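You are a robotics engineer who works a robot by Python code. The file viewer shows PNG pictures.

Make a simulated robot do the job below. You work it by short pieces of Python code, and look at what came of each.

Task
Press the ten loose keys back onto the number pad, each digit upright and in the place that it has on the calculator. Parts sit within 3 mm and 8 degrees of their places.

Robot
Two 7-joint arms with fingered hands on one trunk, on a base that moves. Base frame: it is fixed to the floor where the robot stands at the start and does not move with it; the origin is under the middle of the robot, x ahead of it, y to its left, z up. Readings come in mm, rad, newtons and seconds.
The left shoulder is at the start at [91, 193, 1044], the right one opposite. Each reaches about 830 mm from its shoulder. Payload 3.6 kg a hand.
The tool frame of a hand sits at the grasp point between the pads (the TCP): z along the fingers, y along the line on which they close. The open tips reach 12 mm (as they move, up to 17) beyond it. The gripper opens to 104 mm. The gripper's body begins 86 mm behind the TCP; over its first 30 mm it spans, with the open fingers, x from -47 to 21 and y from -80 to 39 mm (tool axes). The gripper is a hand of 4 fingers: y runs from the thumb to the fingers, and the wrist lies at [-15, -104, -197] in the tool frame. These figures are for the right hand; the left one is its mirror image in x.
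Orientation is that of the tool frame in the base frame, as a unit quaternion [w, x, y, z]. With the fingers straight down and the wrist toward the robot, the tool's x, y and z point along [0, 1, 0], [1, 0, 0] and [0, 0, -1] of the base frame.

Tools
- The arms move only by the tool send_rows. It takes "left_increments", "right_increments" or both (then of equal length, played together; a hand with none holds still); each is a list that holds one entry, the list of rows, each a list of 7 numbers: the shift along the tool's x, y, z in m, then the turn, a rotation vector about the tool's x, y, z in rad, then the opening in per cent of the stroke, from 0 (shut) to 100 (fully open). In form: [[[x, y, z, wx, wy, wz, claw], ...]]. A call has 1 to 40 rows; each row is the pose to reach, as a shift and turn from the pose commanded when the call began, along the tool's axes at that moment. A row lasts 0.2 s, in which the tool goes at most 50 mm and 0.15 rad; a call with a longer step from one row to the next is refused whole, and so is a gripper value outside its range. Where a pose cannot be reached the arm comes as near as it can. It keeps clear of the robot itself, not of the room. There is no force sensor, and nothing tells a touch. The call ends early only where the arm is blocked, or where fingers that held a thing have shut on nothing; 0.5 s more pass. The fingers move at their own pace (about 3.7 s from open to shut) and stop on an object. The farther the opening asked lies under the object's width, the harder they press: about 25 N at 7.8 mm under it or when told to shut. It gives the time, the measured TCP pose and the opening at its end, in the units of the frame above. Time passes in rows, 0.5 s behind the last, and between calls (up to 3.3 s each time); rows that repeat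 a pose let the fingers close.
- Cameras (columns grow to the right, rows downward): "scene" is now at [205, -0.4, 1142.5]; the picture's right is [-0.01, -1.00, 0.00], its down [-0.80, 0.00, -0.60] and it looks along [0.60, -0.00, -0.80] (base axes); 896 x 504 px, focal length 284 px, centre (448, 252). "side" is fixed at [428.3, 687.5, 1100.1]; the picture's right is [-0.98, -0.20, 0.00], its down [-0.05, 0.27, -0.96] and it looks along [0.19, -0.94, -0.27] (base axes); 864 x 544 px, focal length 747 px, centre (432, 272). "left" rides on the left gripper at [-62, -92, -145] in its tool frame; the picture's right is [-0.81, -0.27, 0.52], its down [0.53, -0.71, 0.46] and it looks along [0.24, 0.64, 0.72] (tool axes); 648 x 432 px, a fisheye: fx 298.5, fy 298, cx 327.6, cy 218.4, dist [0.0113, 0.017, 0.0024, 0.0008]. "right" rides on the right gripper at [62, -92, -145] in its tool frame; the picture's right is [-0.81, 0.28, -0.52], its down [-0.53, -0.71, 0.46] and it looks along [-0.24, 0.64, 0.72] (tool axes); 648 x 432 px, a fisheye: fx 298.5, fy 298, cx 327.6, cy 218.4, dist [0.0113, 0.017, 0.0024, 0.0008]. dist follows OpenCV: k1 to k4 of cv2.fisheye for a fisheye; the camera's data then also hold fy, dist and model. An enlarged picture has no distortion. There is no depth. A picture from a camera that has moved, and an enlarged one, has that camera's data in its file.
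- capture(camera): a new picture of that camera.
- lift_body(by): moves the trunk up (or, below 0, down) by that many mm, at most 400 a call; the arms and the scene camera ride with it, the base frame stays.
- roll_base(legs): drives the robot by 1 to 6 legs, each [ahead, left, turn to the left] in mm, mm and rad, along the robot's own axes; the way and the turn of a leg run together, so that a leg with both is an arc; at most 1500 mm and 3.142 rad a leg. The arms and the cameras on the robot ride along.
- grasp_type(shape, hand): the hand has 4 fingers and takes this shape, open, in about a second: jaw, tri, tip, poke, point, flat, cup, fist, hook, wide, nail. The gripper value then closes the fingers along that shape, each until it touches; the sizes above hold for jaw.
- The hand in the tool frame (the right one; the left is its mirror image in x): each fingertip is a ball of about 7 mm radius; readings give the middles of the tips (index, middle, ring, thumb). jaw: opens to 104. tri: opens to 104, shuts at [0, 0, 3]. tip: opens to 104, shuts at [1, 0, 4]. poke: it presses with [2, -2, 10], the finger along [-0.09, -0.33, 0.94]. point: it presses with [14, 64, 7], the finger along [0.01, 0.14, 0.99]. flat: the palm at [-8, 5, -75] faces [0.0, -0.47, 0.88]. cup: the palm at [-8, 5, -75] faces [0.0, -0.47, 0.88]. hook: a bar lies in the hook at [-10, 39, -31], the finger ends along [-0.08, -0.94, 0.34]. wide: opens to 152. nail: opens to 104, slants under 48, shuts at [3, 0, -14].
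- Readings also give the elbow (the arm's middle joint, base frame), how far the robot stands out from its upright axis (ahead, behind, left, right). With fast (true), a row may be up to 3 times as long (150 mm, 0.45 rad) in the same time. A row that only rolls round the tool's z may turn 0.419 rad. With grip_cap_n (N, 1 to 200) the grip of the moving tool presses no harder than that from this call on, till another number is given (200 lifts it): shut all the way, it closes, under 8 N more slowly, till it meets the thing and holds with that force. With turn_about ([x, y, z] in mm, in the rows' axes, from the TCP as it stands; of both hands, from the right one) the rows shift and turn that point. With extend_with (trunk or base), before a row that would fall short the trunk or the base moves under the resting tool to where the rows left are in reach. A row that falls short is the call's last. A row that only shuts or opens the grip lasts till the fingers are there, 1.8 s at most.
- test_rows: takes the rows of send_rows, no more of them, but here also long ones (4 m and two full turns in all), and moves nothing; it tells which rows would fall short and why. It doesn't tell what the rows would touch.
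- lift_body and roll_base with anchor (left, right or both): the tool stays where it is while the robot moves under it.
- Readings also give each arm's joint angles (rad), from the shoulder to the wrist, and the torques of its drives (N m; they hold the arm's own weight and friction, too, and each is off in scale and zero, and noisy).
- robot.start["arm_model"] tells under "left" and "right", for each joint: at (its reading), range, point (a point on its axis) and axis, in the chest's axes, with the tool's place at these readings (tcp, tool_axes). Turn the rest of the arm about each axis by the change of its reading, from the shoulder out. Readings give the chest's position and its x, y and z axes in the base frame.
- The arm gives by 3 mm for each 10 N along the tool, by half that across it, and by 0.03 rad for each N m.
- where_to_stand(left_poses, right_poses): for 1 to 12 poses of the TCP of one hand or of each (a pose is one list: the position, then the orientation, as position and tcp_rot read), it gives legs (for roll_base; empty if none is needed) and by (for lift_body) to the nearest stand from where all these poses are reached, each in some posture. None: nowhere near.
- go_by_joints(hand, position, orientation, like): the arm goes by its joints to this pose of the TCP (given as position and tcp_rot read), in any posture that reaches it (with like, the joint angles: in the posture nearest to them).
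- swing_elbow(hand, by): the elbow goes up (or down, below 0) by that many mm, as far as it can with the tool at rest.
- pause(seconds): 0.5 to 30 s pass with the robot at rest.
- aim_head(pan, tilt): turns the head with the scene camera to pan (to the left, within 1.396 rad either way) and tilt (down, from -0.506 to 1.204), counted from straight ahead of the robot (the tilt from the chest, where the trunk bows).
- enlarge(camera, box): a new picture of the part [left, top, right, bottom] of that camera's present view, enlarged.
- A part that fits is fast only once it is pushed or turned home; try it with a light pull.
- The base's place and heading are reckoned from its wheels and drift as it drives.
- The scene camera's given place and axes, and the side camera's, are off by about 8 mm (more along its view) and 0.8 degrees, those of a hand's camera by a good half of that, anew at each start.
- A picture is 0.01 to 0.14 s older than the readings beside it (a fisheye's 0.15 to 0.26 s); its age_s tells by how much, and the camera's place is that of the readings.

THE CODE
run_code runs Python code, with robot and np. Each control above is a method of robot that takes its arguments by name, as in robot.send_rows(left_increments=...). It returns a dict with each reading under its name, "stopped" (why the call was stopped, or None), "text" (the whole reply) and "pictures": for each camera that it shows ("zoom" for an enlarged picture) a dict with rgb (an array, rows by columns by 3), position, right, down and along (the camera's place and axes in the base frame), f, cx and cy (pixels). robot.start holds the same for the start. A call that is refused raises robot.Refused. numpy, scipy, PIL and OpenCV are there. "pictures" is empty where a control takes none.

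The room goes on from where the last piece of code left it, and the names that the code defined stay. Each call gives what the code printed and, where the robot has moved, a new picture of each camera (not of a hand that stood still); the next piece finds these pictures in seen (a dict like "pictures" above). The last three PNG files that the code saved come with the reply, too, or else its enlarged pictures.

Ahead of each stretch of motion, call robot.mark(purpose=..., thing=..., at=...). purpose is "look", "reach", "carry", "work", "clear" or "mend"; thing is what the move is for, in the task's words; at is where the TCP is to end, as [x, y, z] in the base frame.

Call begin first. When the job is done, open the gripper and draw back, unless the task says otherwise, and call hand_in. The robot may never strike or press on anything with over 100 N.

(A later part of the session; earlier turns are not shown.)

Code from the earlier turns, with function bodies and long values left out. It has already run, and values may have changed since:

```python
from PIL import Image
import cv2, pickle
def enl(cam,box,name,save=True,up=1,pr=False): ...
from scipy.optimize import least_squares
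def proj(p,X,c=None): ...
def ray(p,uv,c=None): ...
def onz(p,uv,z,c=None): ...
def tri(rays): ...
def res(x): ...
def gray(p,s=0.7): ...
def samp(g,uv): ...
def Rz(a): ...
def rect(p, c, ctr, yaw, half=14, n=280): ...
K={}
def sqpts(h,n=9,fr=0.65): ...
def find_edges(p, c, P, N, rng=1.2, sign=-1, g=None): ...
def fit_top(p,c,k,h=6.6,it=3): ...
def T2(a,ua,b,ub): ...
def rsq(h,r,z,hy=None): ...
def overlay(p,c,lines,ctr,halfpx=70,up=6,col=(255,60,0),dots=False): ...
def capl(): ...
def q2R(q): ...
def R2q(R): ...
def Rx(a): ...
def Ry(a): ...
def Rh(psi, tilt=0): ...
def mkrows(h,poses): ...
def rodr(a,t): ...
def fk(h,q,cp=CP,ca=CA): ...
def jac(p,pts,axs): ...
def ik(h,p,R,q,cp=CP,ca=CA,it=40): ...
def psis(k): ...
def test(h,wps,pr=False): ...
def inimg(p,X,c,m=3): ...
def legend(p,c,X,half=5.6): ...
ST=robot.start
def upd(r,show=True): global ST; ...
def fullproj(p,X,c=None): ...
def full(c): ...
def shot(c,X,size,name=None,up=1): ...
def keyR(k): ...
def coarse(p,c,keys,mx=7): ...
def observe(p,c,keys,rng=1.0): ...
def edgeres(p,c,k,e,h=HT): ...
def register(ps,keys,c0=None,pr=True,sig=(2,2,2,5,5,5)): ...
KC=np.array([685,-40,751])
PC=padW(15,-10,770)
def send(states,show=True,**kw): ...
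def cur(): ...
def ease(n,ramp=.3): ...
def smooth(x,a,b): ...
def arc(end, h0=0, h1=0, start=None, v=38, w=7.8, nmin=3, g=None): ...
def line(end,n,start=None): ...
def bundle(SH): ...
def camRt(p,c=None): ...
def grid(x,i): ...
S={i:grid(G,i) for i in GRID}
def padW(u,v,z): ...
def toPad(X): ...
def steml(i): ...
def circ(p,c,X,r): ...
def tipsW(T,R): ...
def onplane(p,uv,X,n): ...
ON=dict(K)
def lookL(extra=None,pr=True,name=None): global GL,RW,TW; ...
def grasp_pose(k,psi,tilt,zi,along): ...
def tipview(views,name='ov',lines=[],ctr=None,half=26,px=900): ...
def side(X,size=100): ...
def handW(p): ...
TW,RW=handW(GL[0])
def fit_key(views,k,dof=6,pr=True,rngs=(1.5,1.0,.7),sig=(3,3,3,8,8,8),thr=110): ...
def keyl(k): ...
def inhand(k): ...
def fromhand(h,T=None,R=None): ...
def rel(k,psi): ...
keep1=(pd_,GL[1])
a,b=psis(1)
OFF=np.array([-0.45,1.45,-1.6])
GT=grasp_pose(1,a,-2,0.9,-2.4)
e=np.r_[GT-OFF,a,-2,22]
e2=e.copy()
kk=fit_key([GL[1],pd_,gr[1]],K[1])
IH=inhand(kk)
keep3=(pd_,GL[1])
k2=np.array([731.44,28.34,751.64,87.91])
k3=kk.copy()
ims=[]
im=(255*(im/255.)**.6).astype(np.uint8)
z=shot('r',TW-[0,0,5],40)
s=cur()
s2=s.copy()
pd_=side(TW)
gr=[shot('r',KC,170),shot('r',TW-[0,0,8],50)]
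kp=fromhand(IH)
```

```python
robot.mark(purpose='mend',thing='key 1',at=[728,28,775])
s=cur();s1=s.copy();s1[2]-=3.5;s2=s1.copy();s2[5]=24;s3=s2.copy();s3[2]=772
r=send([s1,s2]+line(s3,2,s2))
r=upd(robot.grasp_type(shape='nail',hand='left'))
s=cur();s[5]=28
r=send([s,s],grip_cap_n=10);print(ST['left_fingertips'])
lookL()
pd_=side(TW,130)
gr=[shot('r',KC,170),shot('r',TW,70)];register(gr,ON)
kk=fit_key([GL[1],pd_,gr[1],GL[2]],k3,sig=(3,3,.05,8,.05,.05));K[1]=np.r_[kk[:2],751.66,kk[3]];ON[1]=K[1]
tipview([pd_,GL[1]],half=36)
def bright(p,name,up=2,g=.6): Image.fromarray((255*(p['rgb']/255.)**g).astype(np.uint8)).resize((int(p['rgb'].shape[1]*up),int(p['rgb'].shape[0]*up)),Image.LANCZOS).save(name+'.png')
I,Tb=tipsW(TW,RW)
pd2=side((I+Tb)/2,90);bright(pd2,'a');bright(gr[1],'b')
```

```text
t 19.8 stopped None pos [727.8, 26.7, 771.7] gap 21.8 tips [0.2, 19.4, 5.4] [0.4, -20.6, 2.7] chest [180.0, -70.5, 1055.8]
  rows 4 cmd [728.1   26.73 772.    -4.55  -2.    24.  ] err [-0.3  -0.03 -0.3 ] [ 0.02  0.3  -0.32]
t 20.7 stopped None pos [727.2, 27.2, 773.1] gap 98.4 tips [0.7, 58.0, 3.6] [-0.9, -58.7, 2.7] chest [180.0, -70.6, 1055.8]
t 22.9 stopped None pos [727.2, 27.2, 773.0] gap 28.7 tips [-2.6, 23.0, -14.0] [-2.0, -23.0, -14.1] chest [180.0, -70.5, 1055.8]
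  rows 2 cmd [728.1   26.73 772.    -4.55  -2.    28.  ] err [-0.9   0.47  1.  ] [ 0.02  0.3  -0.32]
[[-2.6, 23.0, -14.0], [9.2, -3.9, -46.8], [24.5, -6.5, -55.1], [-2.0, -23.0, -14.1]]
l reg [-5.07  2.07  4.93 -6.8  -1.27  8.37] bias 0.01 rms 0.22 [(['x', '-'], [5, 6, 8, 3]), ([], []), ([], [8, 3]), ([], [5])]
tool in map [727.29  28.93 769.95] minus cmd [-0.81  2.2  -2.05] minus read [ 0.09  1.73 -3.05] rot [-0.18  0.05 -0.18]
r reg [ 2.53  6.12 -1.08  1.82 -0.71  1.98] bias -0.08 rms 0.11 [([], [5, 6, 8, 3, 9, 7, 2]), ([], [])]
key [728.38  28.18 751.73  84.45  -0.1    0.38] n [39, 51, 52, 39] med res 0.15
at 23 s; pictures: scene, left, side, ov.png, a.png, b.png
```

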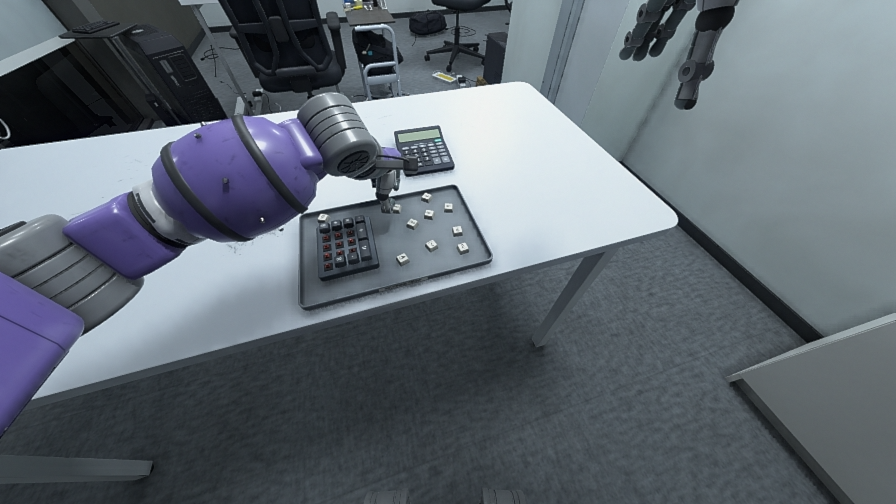

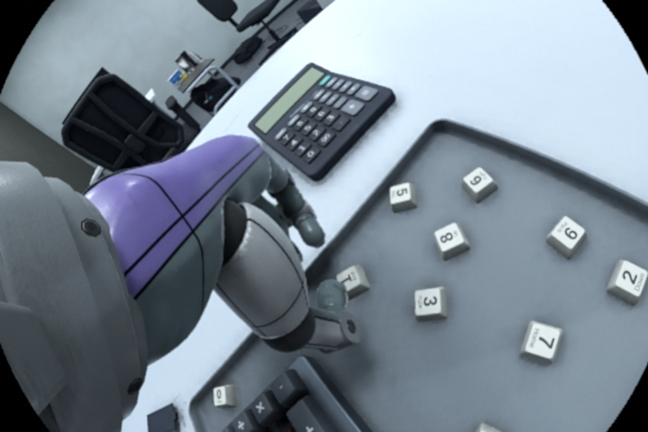

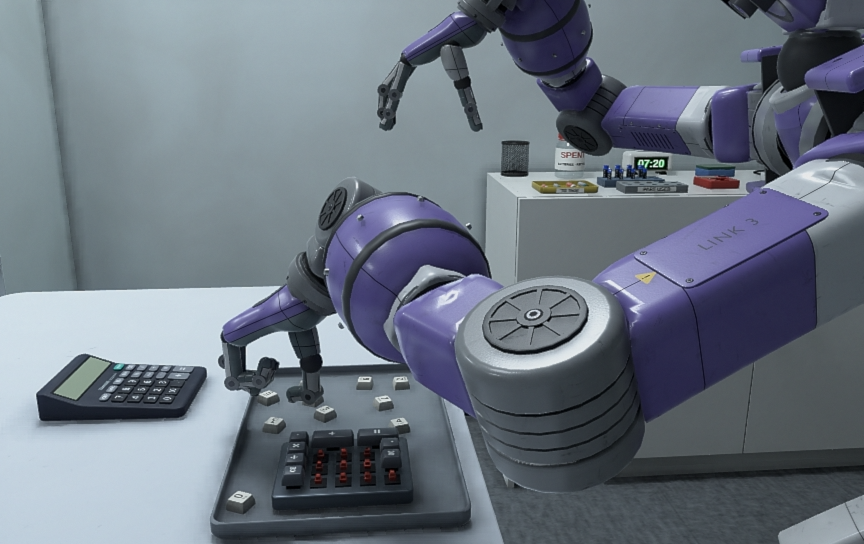

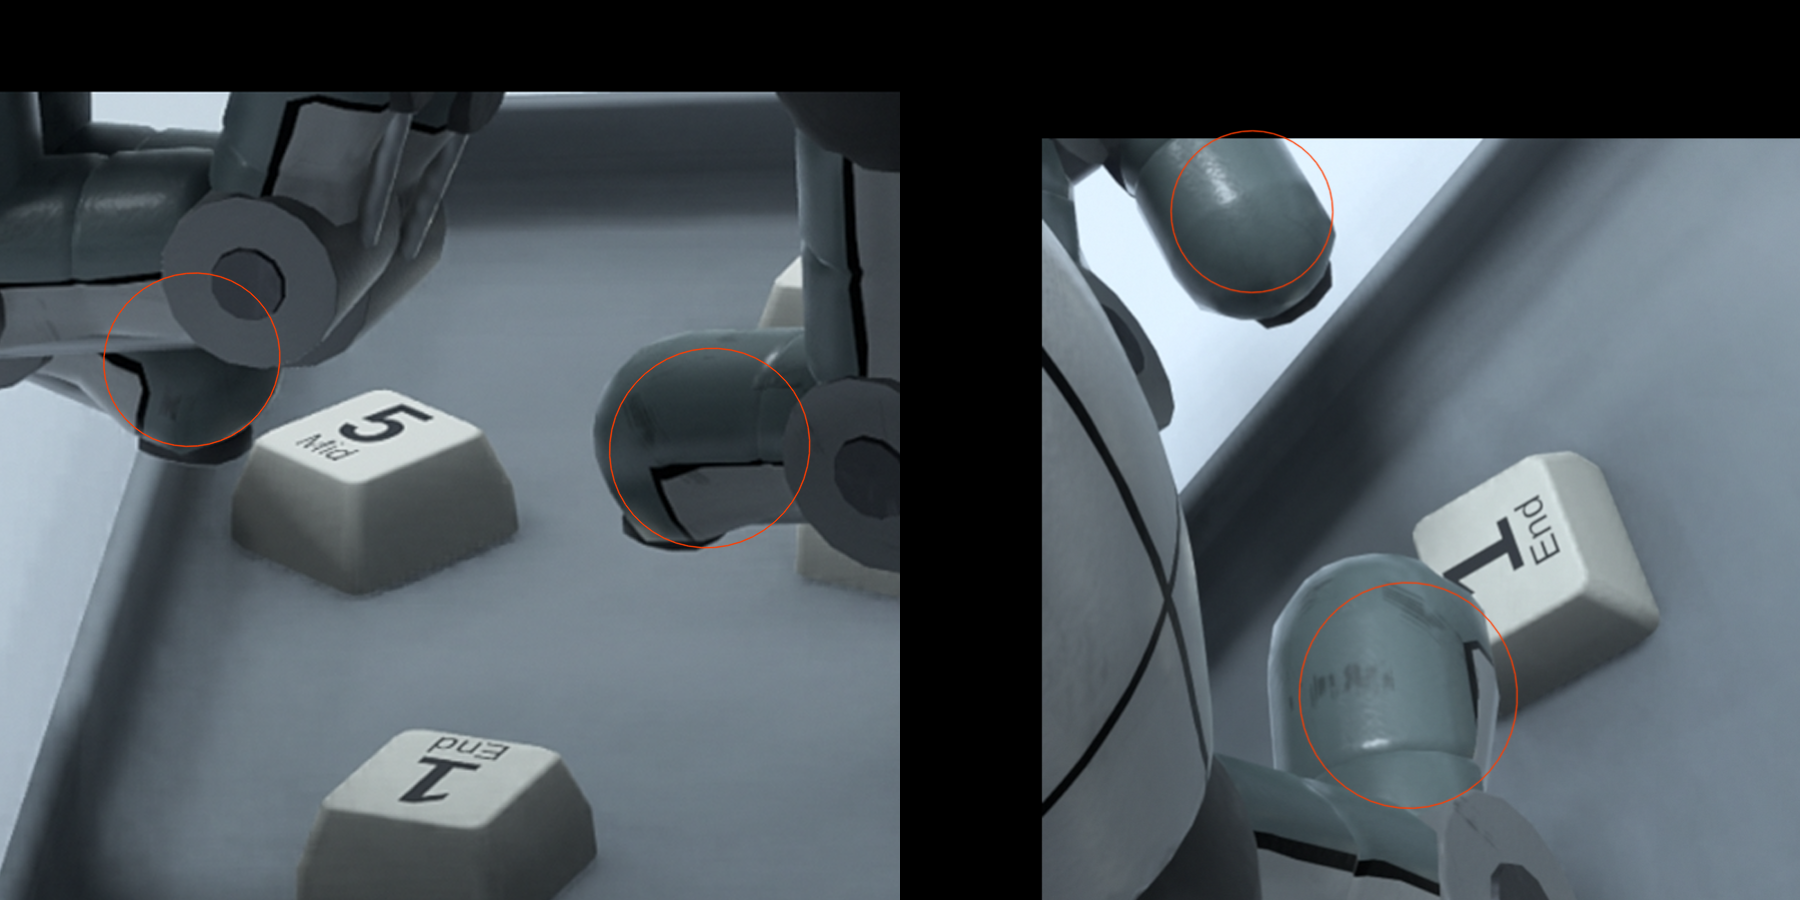

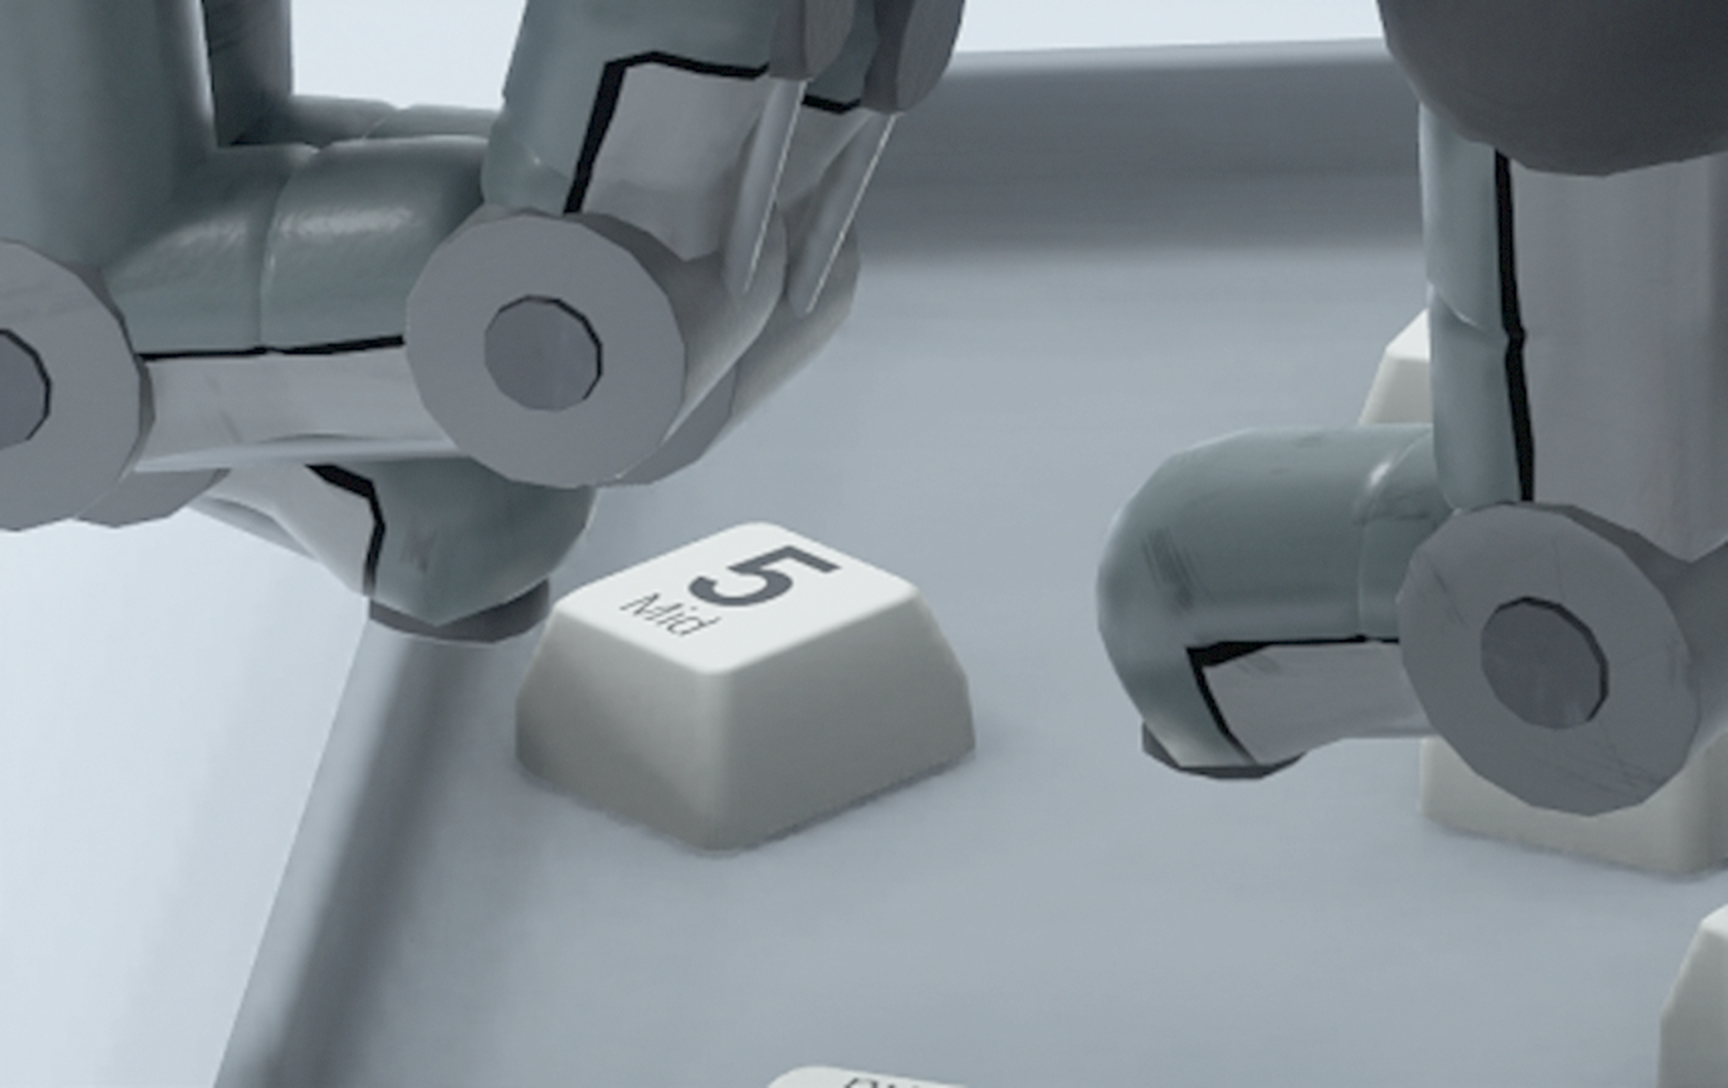

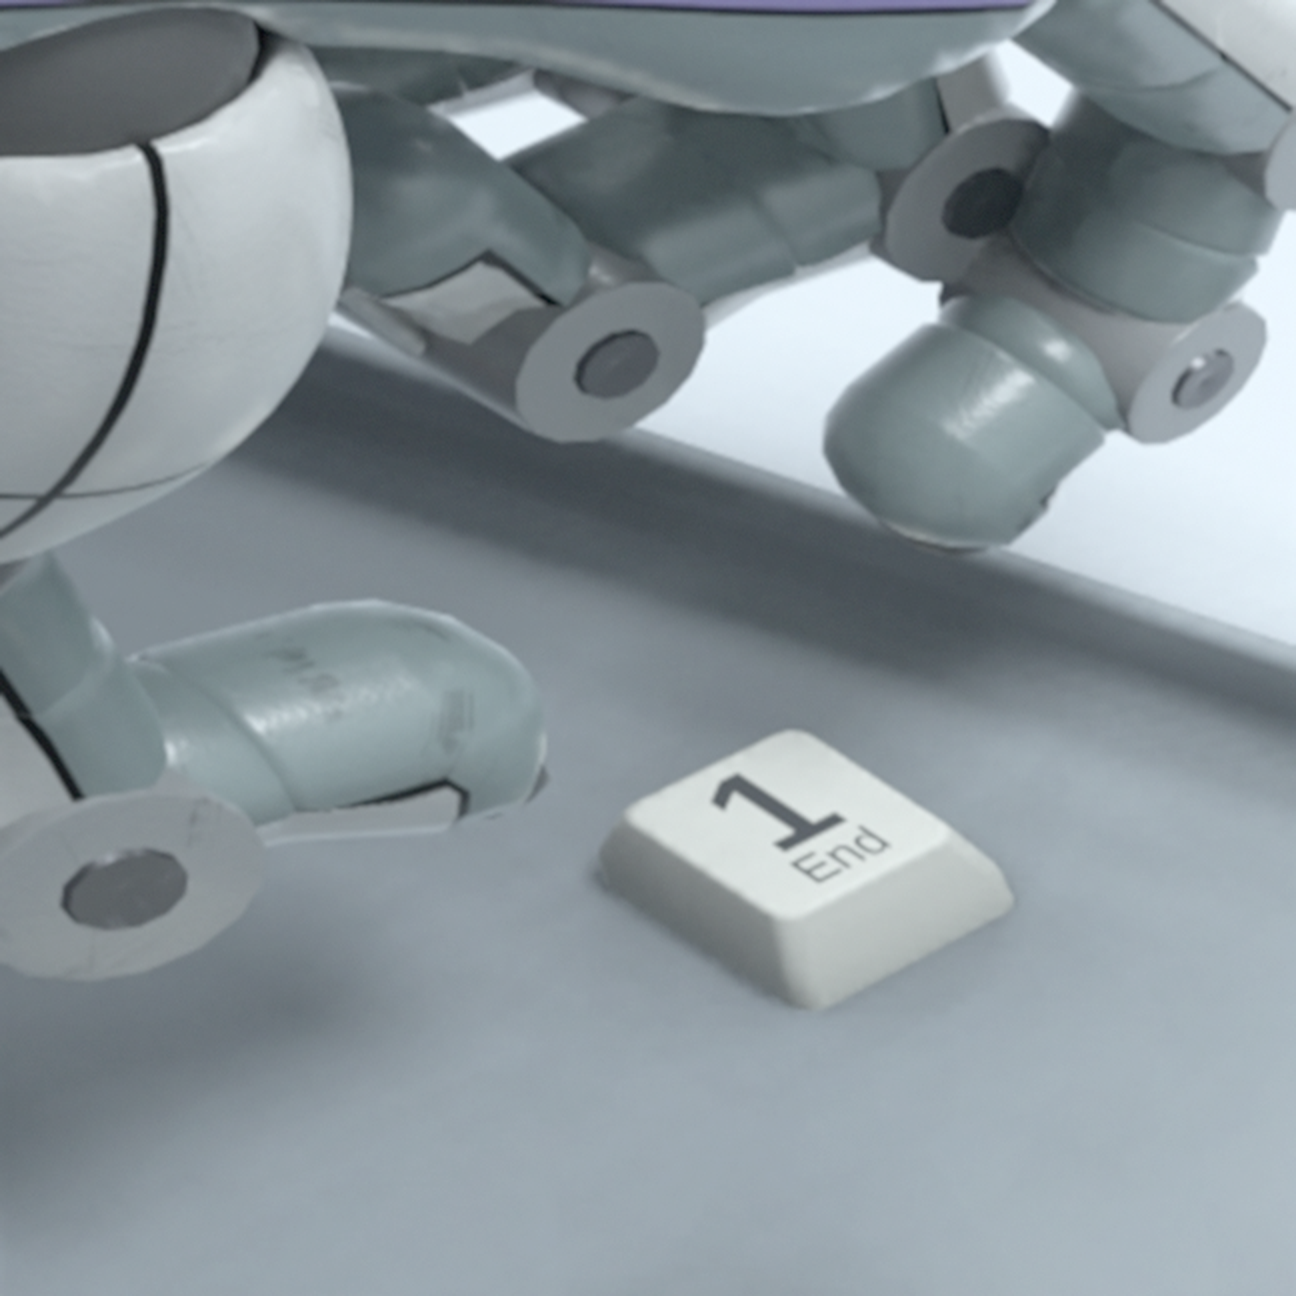

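```python
M=(I+Tb)/2
gs=[shot('s',KC,240),shot('s',PC,210),shot('s',M,150)];register(gs,ON)
def lshot(X,size): p=shot('l',X,size);p['c']=GL[0]['c'];return p
def rshot(X,size): p=shot('r',X,size);p['c']=gr[0]['c'];return p
NV={}
NV['li']=lshot(I+[-3,0,-4],30);NV['lt']=lshot(Tb+[3,0,-4],34)
NV['ri']=rshot(I+[-3,0,-4],30);NV['rt']=rshot(Tb+[3,0,-4],30)
NV['di']=side(I+[-3,0,-4],50);NV['dt']=side(Tb+[3,0,-4],50)
NV['st']=shot('s',Tb,70);NV['st']['c']=gs[0]['c'];NV['si']=shot('s',I,70);NV['si']['c']=gs[0]['c']
TWn,RWn=TW.copy(),RW.copy()
def virt(p,X,half,px=800,g=.55):
    # undistorted view from the same camera, aimed at X, upright
    R,t=camRt(p,p['c']);d=X-t;L=np.linalg.norm(d);d/=L;a=np.cross(d,[0,0,1]);a/=np.linalg.norm(a);b=np.cross(d,a)
    v=dict(position=t,right=a,down=b,along=d,f=px/2*L/half,cx=px/2,cy=px/2,c=None)
    s=((np.arange(px)+.5)/px*2-1)*half;U,V=np.meshgrid(s,s)
    uv=proj(p,X+U.reshape(-1,1)*a+V.reshape(-1,1)*b,p['c']).reshape(px,px,2).astype(np.float32)
    v['rgb']=(255*(cv2.remap(p['rgb'],uv[...,0]-.5,uv[...,1]-.5,cv2.INTER_CUBIC)/255.)**g).astype(np.uint8);return v
VV={n:virt(p,(I+[-3,0,-4]) if n[1]=='i' else (Tb+[3,0,-4]),15) for n,p in NV.items()}
for f,nm in(('i','a'),('t','b')):
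    Image.fromarray(np.vstack([np.hstack([VV['l'+f]['rgb'],VV['r'+f]['rgb']]),np.hstack([VV['d'+f]['rgb'],VV['s'+f]['rgb']])])).save(nm+'.png')
```

```text
s reg [-2.36 -1.2  -4.97  9.81  7.36 -3.33] bias 0.14 rms 0.21 [([], [5, 6, 8, 3, 9, 7, 2, 4, 1]), (['CE', 'div', 'x', '-', '+', '=', '00', '.'], [0, 1]), ([], [5, 8, 1])]
at 23 s; pictures: a.png, b.png
```

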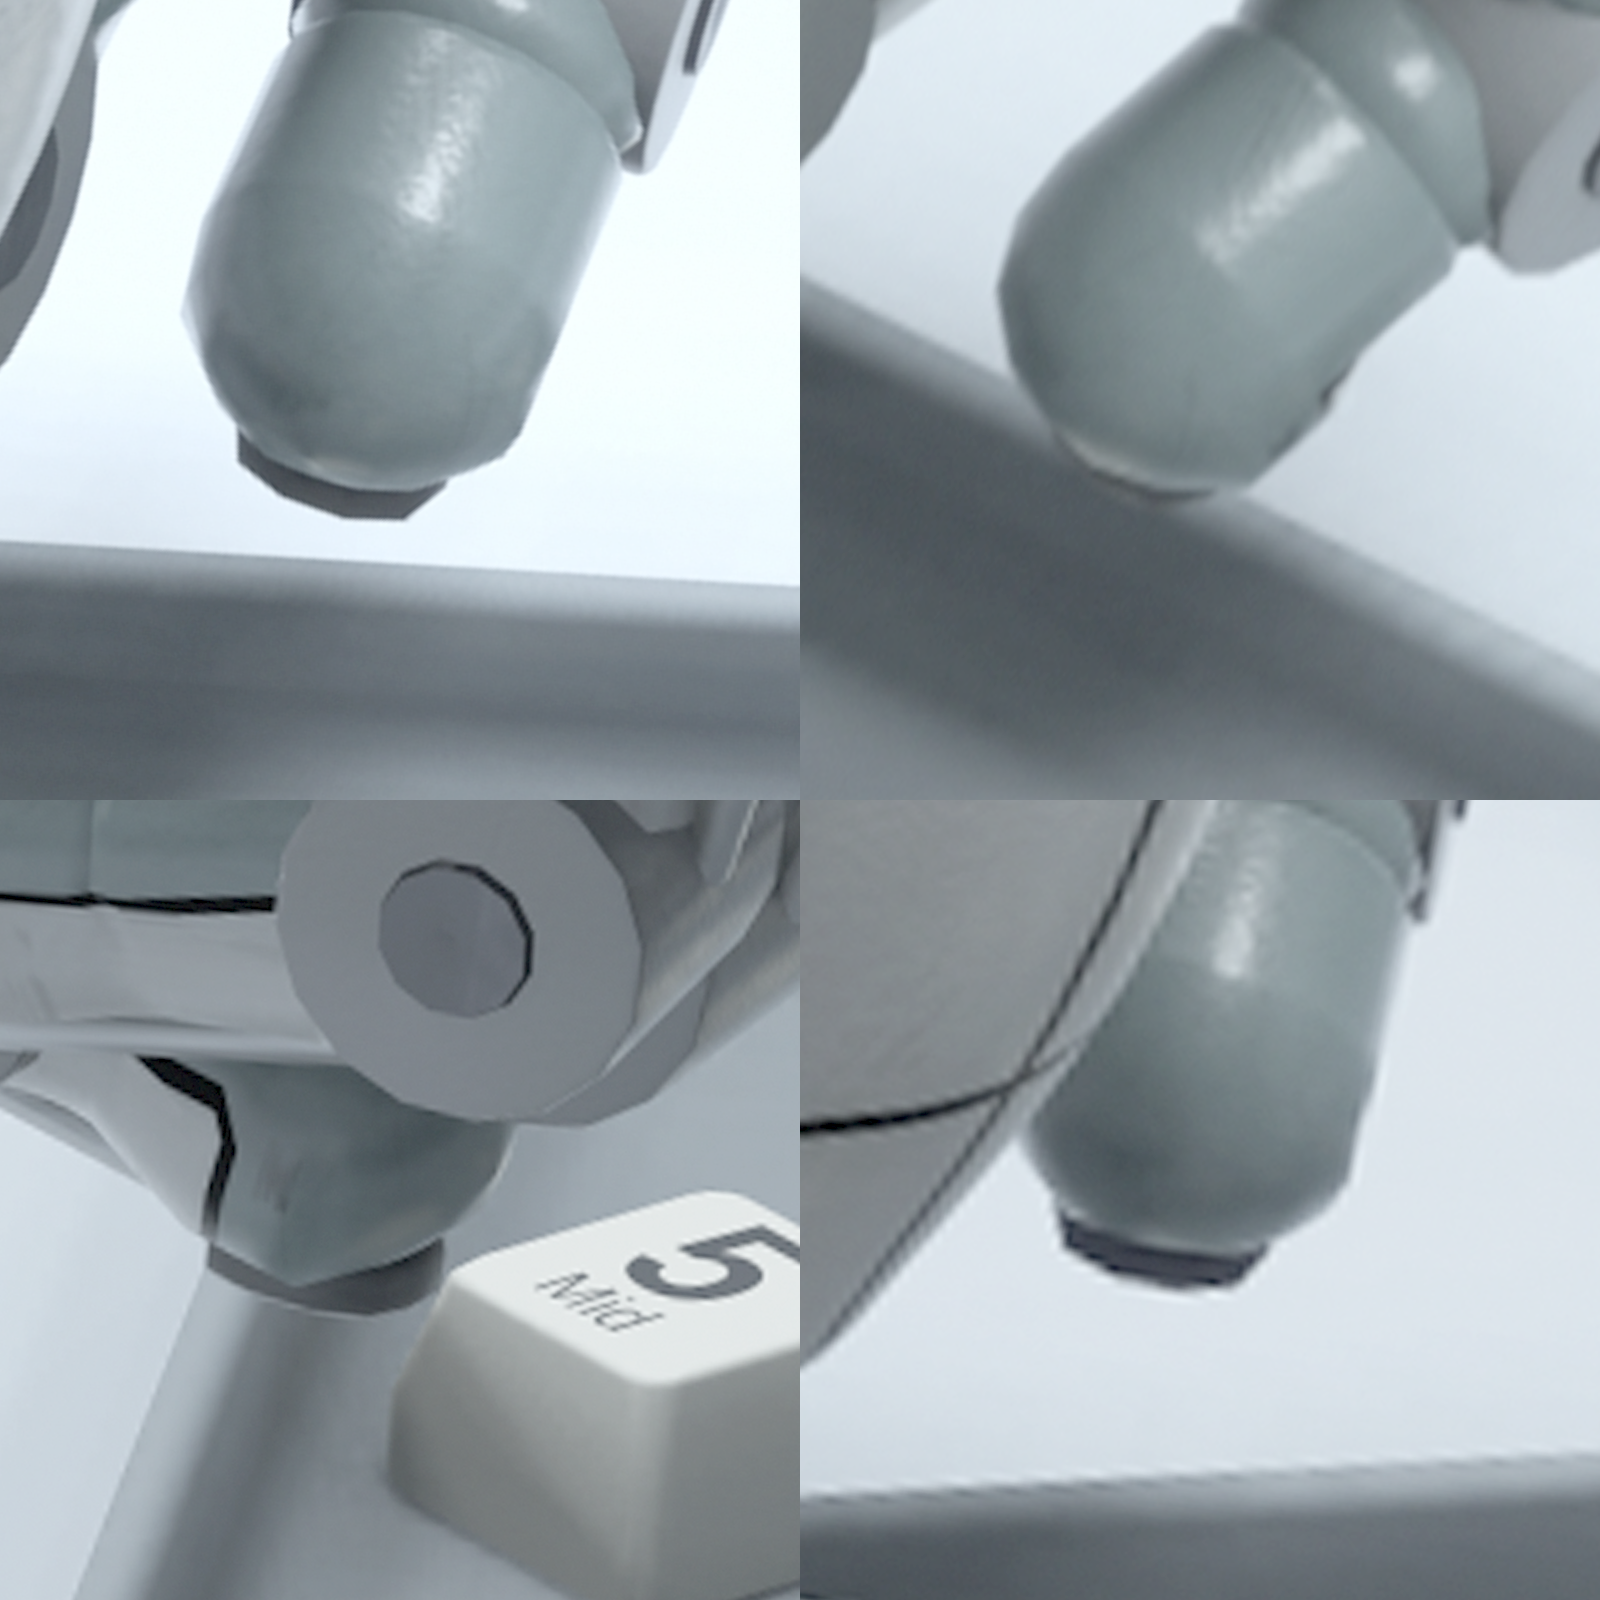

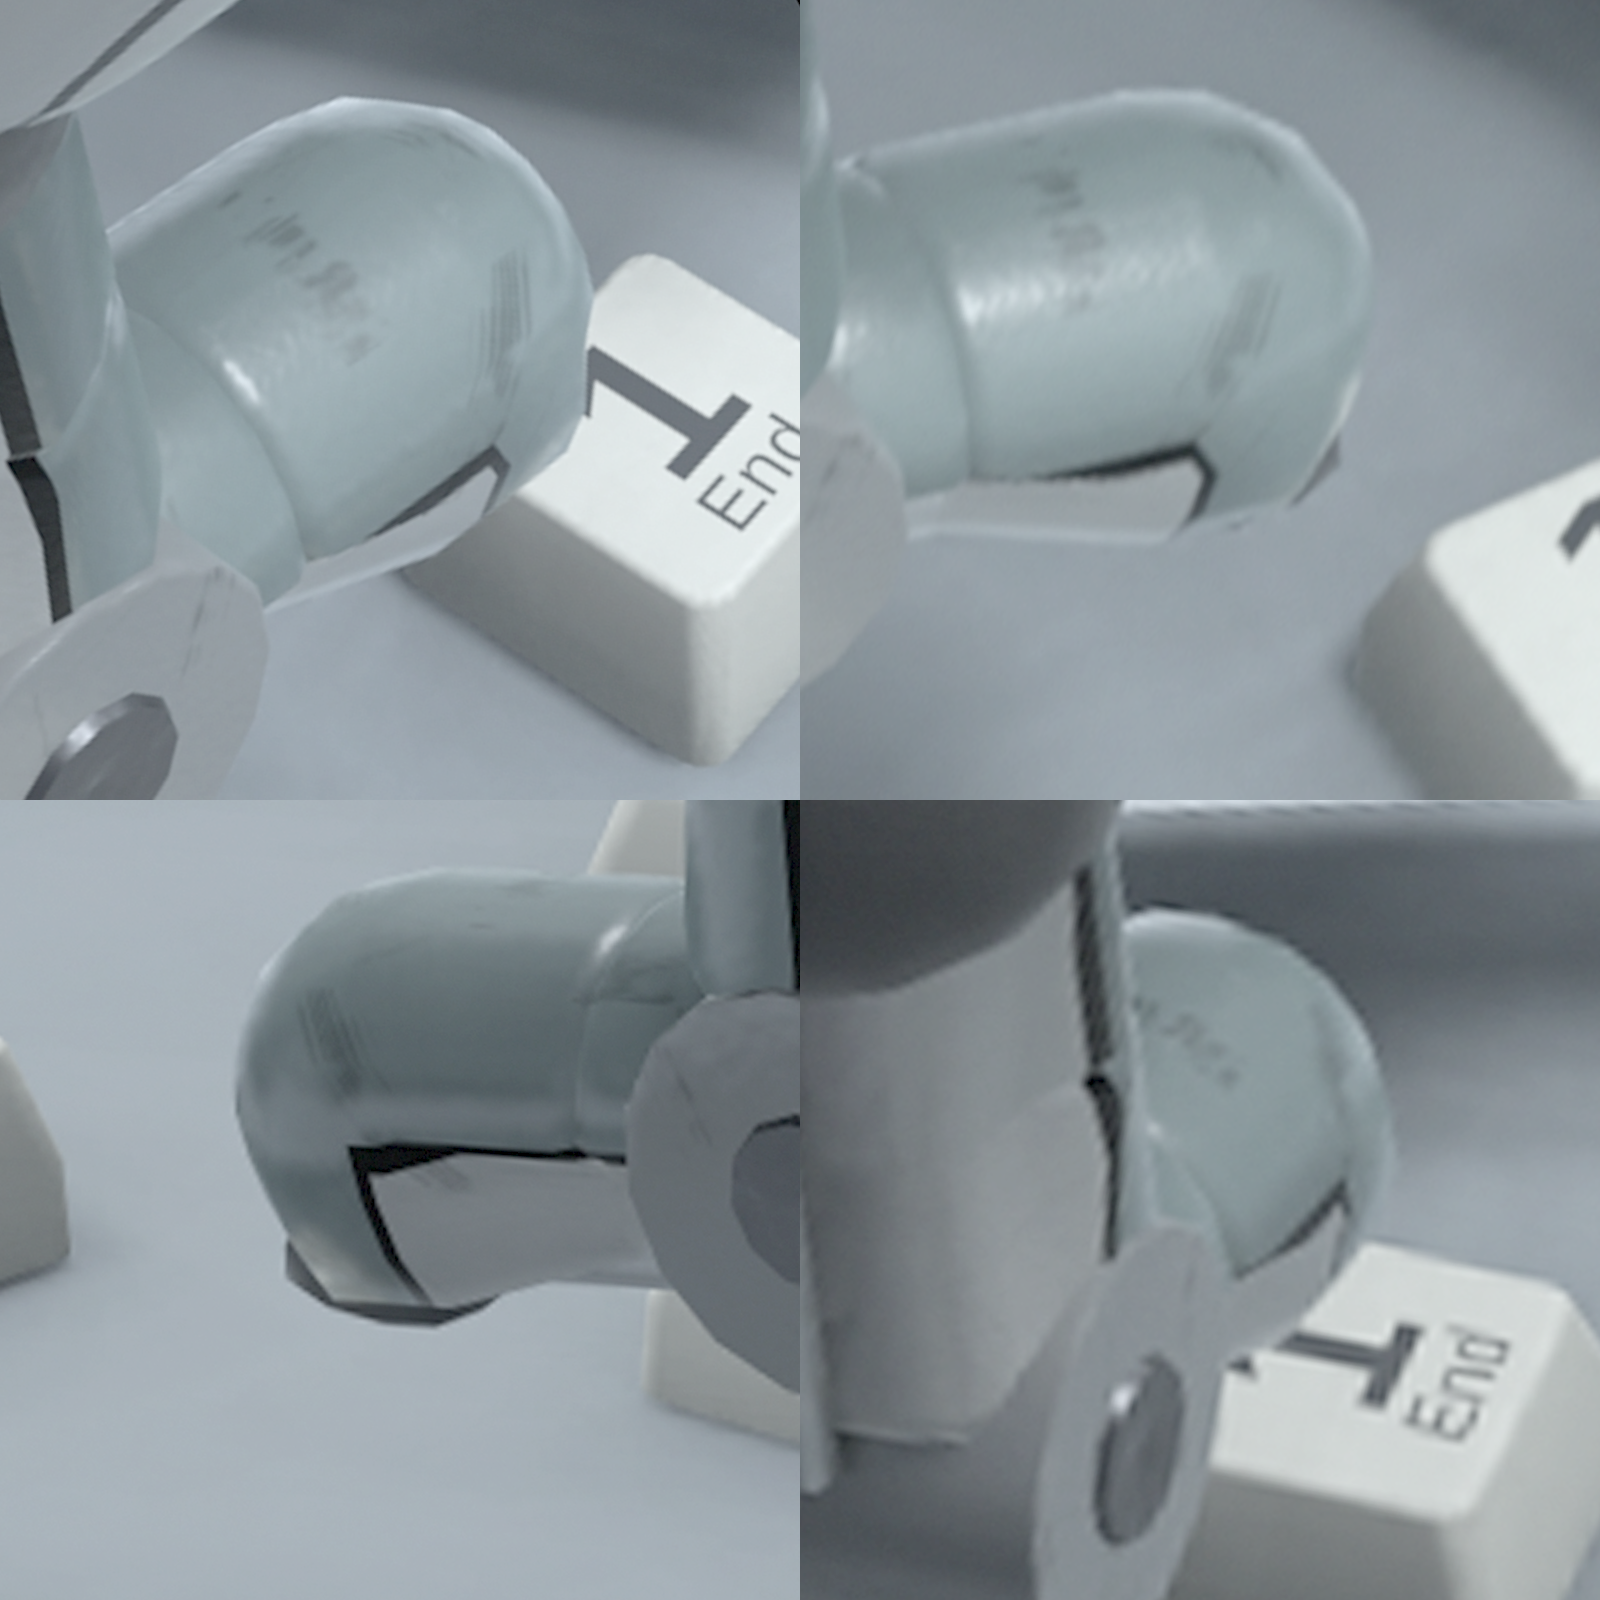

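```python
def tool(X): return RWn.T@(X-TWn)
for n,pts in dict(A=[('li',(239,460)),('si',(264,445))],B=[('li',(283,497)),('si',(310,476))],C=[('li',(345,517)),('si',(375,490))],D=[('li',(405,519)),('si',(435,486))],
   Cd=[('li',(345,517)),('di',(434,492))],Bd=[('li',(283,497)),('di',(410,508))],Ad=[('li',(239,460)),('di',(365,516))],Dd=[('li',(405,519)),('di',(443,470))],
   Tb=[('dt',(286,480)),('rt',(538,465))],Tt=[('dt',(287,442)),('rt',(538,440))]).items():
    X,e=tri([ray(VV[v],uv) for v,uv in pts]);print(n,tool(X),np.array(e))
for nm,sl in dict(index=[('li',[(185,310),(200,365),(235,418),(285,462),(345,486),(400,490),(455,478),(510,450)]),('ri',[(198,290),(208,350),(245,420),(295,465),(360,490),(430,488)]),('di',[(512,330),(497,385),(450,432)]),('si',[(230,350),(260,400),(330,440),(410,452),(480,432),(545,380)])],
  thumb=[('lt',[(345,98),(440,110),(510,150),(565,215),(592,295),(585,400)]),('rt',[(400,91),(495,128),(555,205),(572,280),(560,380)]),('dt',[(430,68),(330,100),(265,170),(237,280),(258,380)]),('st',[(400,113),(500,160),(565,245),(592,340)])]).items():
    def r(x): return [np.linalg.norm(np.cross(x[:3]-ray(VV[v],uv)[0],ray(VV[v],uv)[1]))-x[3] for v,ps in sl for uv in ps]
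    o=least_squares(r,np.r_[I if nm=='index' else Tb,7]);print(nm,tool(o.x[:3]),o.x[3],np.std(o.fun))
for v in VV: print(v,RWn.T@VV[v]['along'],RWn.T@VV[v]['right'])
```

```text
A [ -0.12  12.05 -13.64] [0.18 0.18]
B [ -1.97  11.83 -12.74] [0.19 0.19]
C [ -4.35  12.13 -12.42] [0.14 0.14]
D [ -6.43  12.86 -12.53] [0.11 0.11]
Cd [-1.95 17.21 -6.78] [0.7 0.7]
Bd [ 0.47 16.84 -7.15] [0.71 0.71]
Ad [ 2.68 17.51 -7.51] [0.71 0.71]
Dd [-4.03 18.07 -6.7 ] [0.64 0.64]
Tb [ -3.26 -14.97  -4.58] [0.31 0.31]
Tt [ -3.29 -14.95  -6.15] [0.31 0.31]
index [ -2.94  19.96 -17.61] 7.792672076709254 0.5536070822769189
thumb [ -1.38 -21.3  -15.75] 7.827473760030856 0.47724559789736076
li [0.31 0.6  0.74] [-0.9   0.44  0.02]
lt [0.35 0.42 0.83] [-0.79  0.61  0.02]
ri [0.53 0.35 0.78] [-0.58  0.81  0.03]
rt [0.54 0.28 0.79] [-0.49  0.87  0.03]
di [-0.79  0.45  0.42] [-0.5  -0.86 -0.03]
dt [-0.81  0.41  0.43] [-0.46 -0.89 -0.03]
st [0.24 0.68 0.69] [-0.95  0.32  0.01]
si [0.23 0.72 0.66] [-0.96  0.29  0.01]
at 23 s; pictures: none, as the robot has not moved
```

```python
for n,pts in dict(Cd=[('si',(375,490)),('di',(434,492))],Bd=[('si',(310,476)),('di',(410,508))],Ad=[('si',(264,445)),('di',(365,516))],Dd=[('si',(435,486)),('di',(443,470))]).items():
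    X,e=tri([ray(VV[v],uv) for v,uv in pts]);print(n,tool(X),np.array(e))
NM=np.array([-1.7,0.3,-5.7])   # middle between the nails' lower edges, tool frame
a,b=psis(1);TILT=4
OFF=np.array([-0.7,1.9,-1.9])
GT=K[1][:3]+[0,0,1.5]-Rh(a,TILT)@NM
robot.mark(purpose='reach',thing='key 1',at=[float(v) for v in GT-[0,0,4]])
e=np.r_[GT-OFF,a,TILT,17.5]
r=send(line(e,5)+[e])
def nailviews(half=22,px=900,lines=None,name='a',scene=True):
    global VV,gr,gs,NV,TWn,RWn
    M=TW+RW@NM;TWn,RWn=TW.copy(),RW.copy()
    gr=[shot('r',KC,170),shot('r',M,2*half)];register(gr,ON,pr=False)
    gs=[shot('s',KC,240),shot('s',PC,210),shot('s',M,100)];register(gs,ON,pr=False)
    NV=dict(l=lshot(M,2.4*half),r=gr[1],d=side(M,3.3*half),s=gs[2])
    VV={n:virt(p,M,half,px) for n,p in NV.items()}
    show4(lines,name)
def show4(lines=None,name='a'):
    ims=[]
    for n,v in VV.items():
        im=v['rgb'].copy()
        for L in lines or []:
            q=(proj(v,L)-.5)*16
            if len(q)==1: cv2.circle(im,tuple(int(b) for b in q[0]),40,(255,0,0),-1,cv2.LINE_AA,4)
            else: cv2.polylines(im,[q.astype(np.int32)],False,(255,60,0),1,cv2.LINE_AA,4)
        ims.append(im)
    Image.fromarray(np.vstack([np.hstack(ims[:2]),np.hstack(ims[2:])]) if len(ims)==4 else np.hstack(ims)).save(name+'.png')
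lookL();print('nail mid rel key',(TW+RW@NM-K[1][:3])@Rz(a))
nailviews()
```

```text
Cd [-2.36 18.04 -6.99] [0.04 0.04]
Bd [ 0.08 17.68 -7.39] [0.05 0.05]
Ad [ 2.14 18.47 -7.71] [0.1 0.1]
Dd [-4.44 18.89 -6.91] [0.09 0.09]
t 24.3 stopped None pos [727.9, 27.3, 750.5] gap 17.9 tips [-3.0, 16.5, -13.2] [-2.8, -17.6, -14.5] chest [179.9, -70.6, 1056.2]
  rows 6 cmd [728.55  28.04 749.39  -5.55   4.    17.5 ] err [-0.65 -0.74  1.11] [ 0.47  0.36 -0.14]
l reg [-5.42  1.61  2.58 -1.21  1.61  4.72] bias -0.03 rms 0.43 [(['-'], [5, 6, 8, 3, 1]), ([], [1]), ([], [8, 3]), ([], [5, 1])]
tool in map [728.44  29.51 747.93] minus cmd [-0.11  1.47 -1.46] minus read [ 0.54  2.21 -2.57] rot [-0.15 -0.23 -0.04]
nail mid rel key [ 0.6  -0.36  1.95]
at 24 s; pictures: scene, left, side, a.png
```

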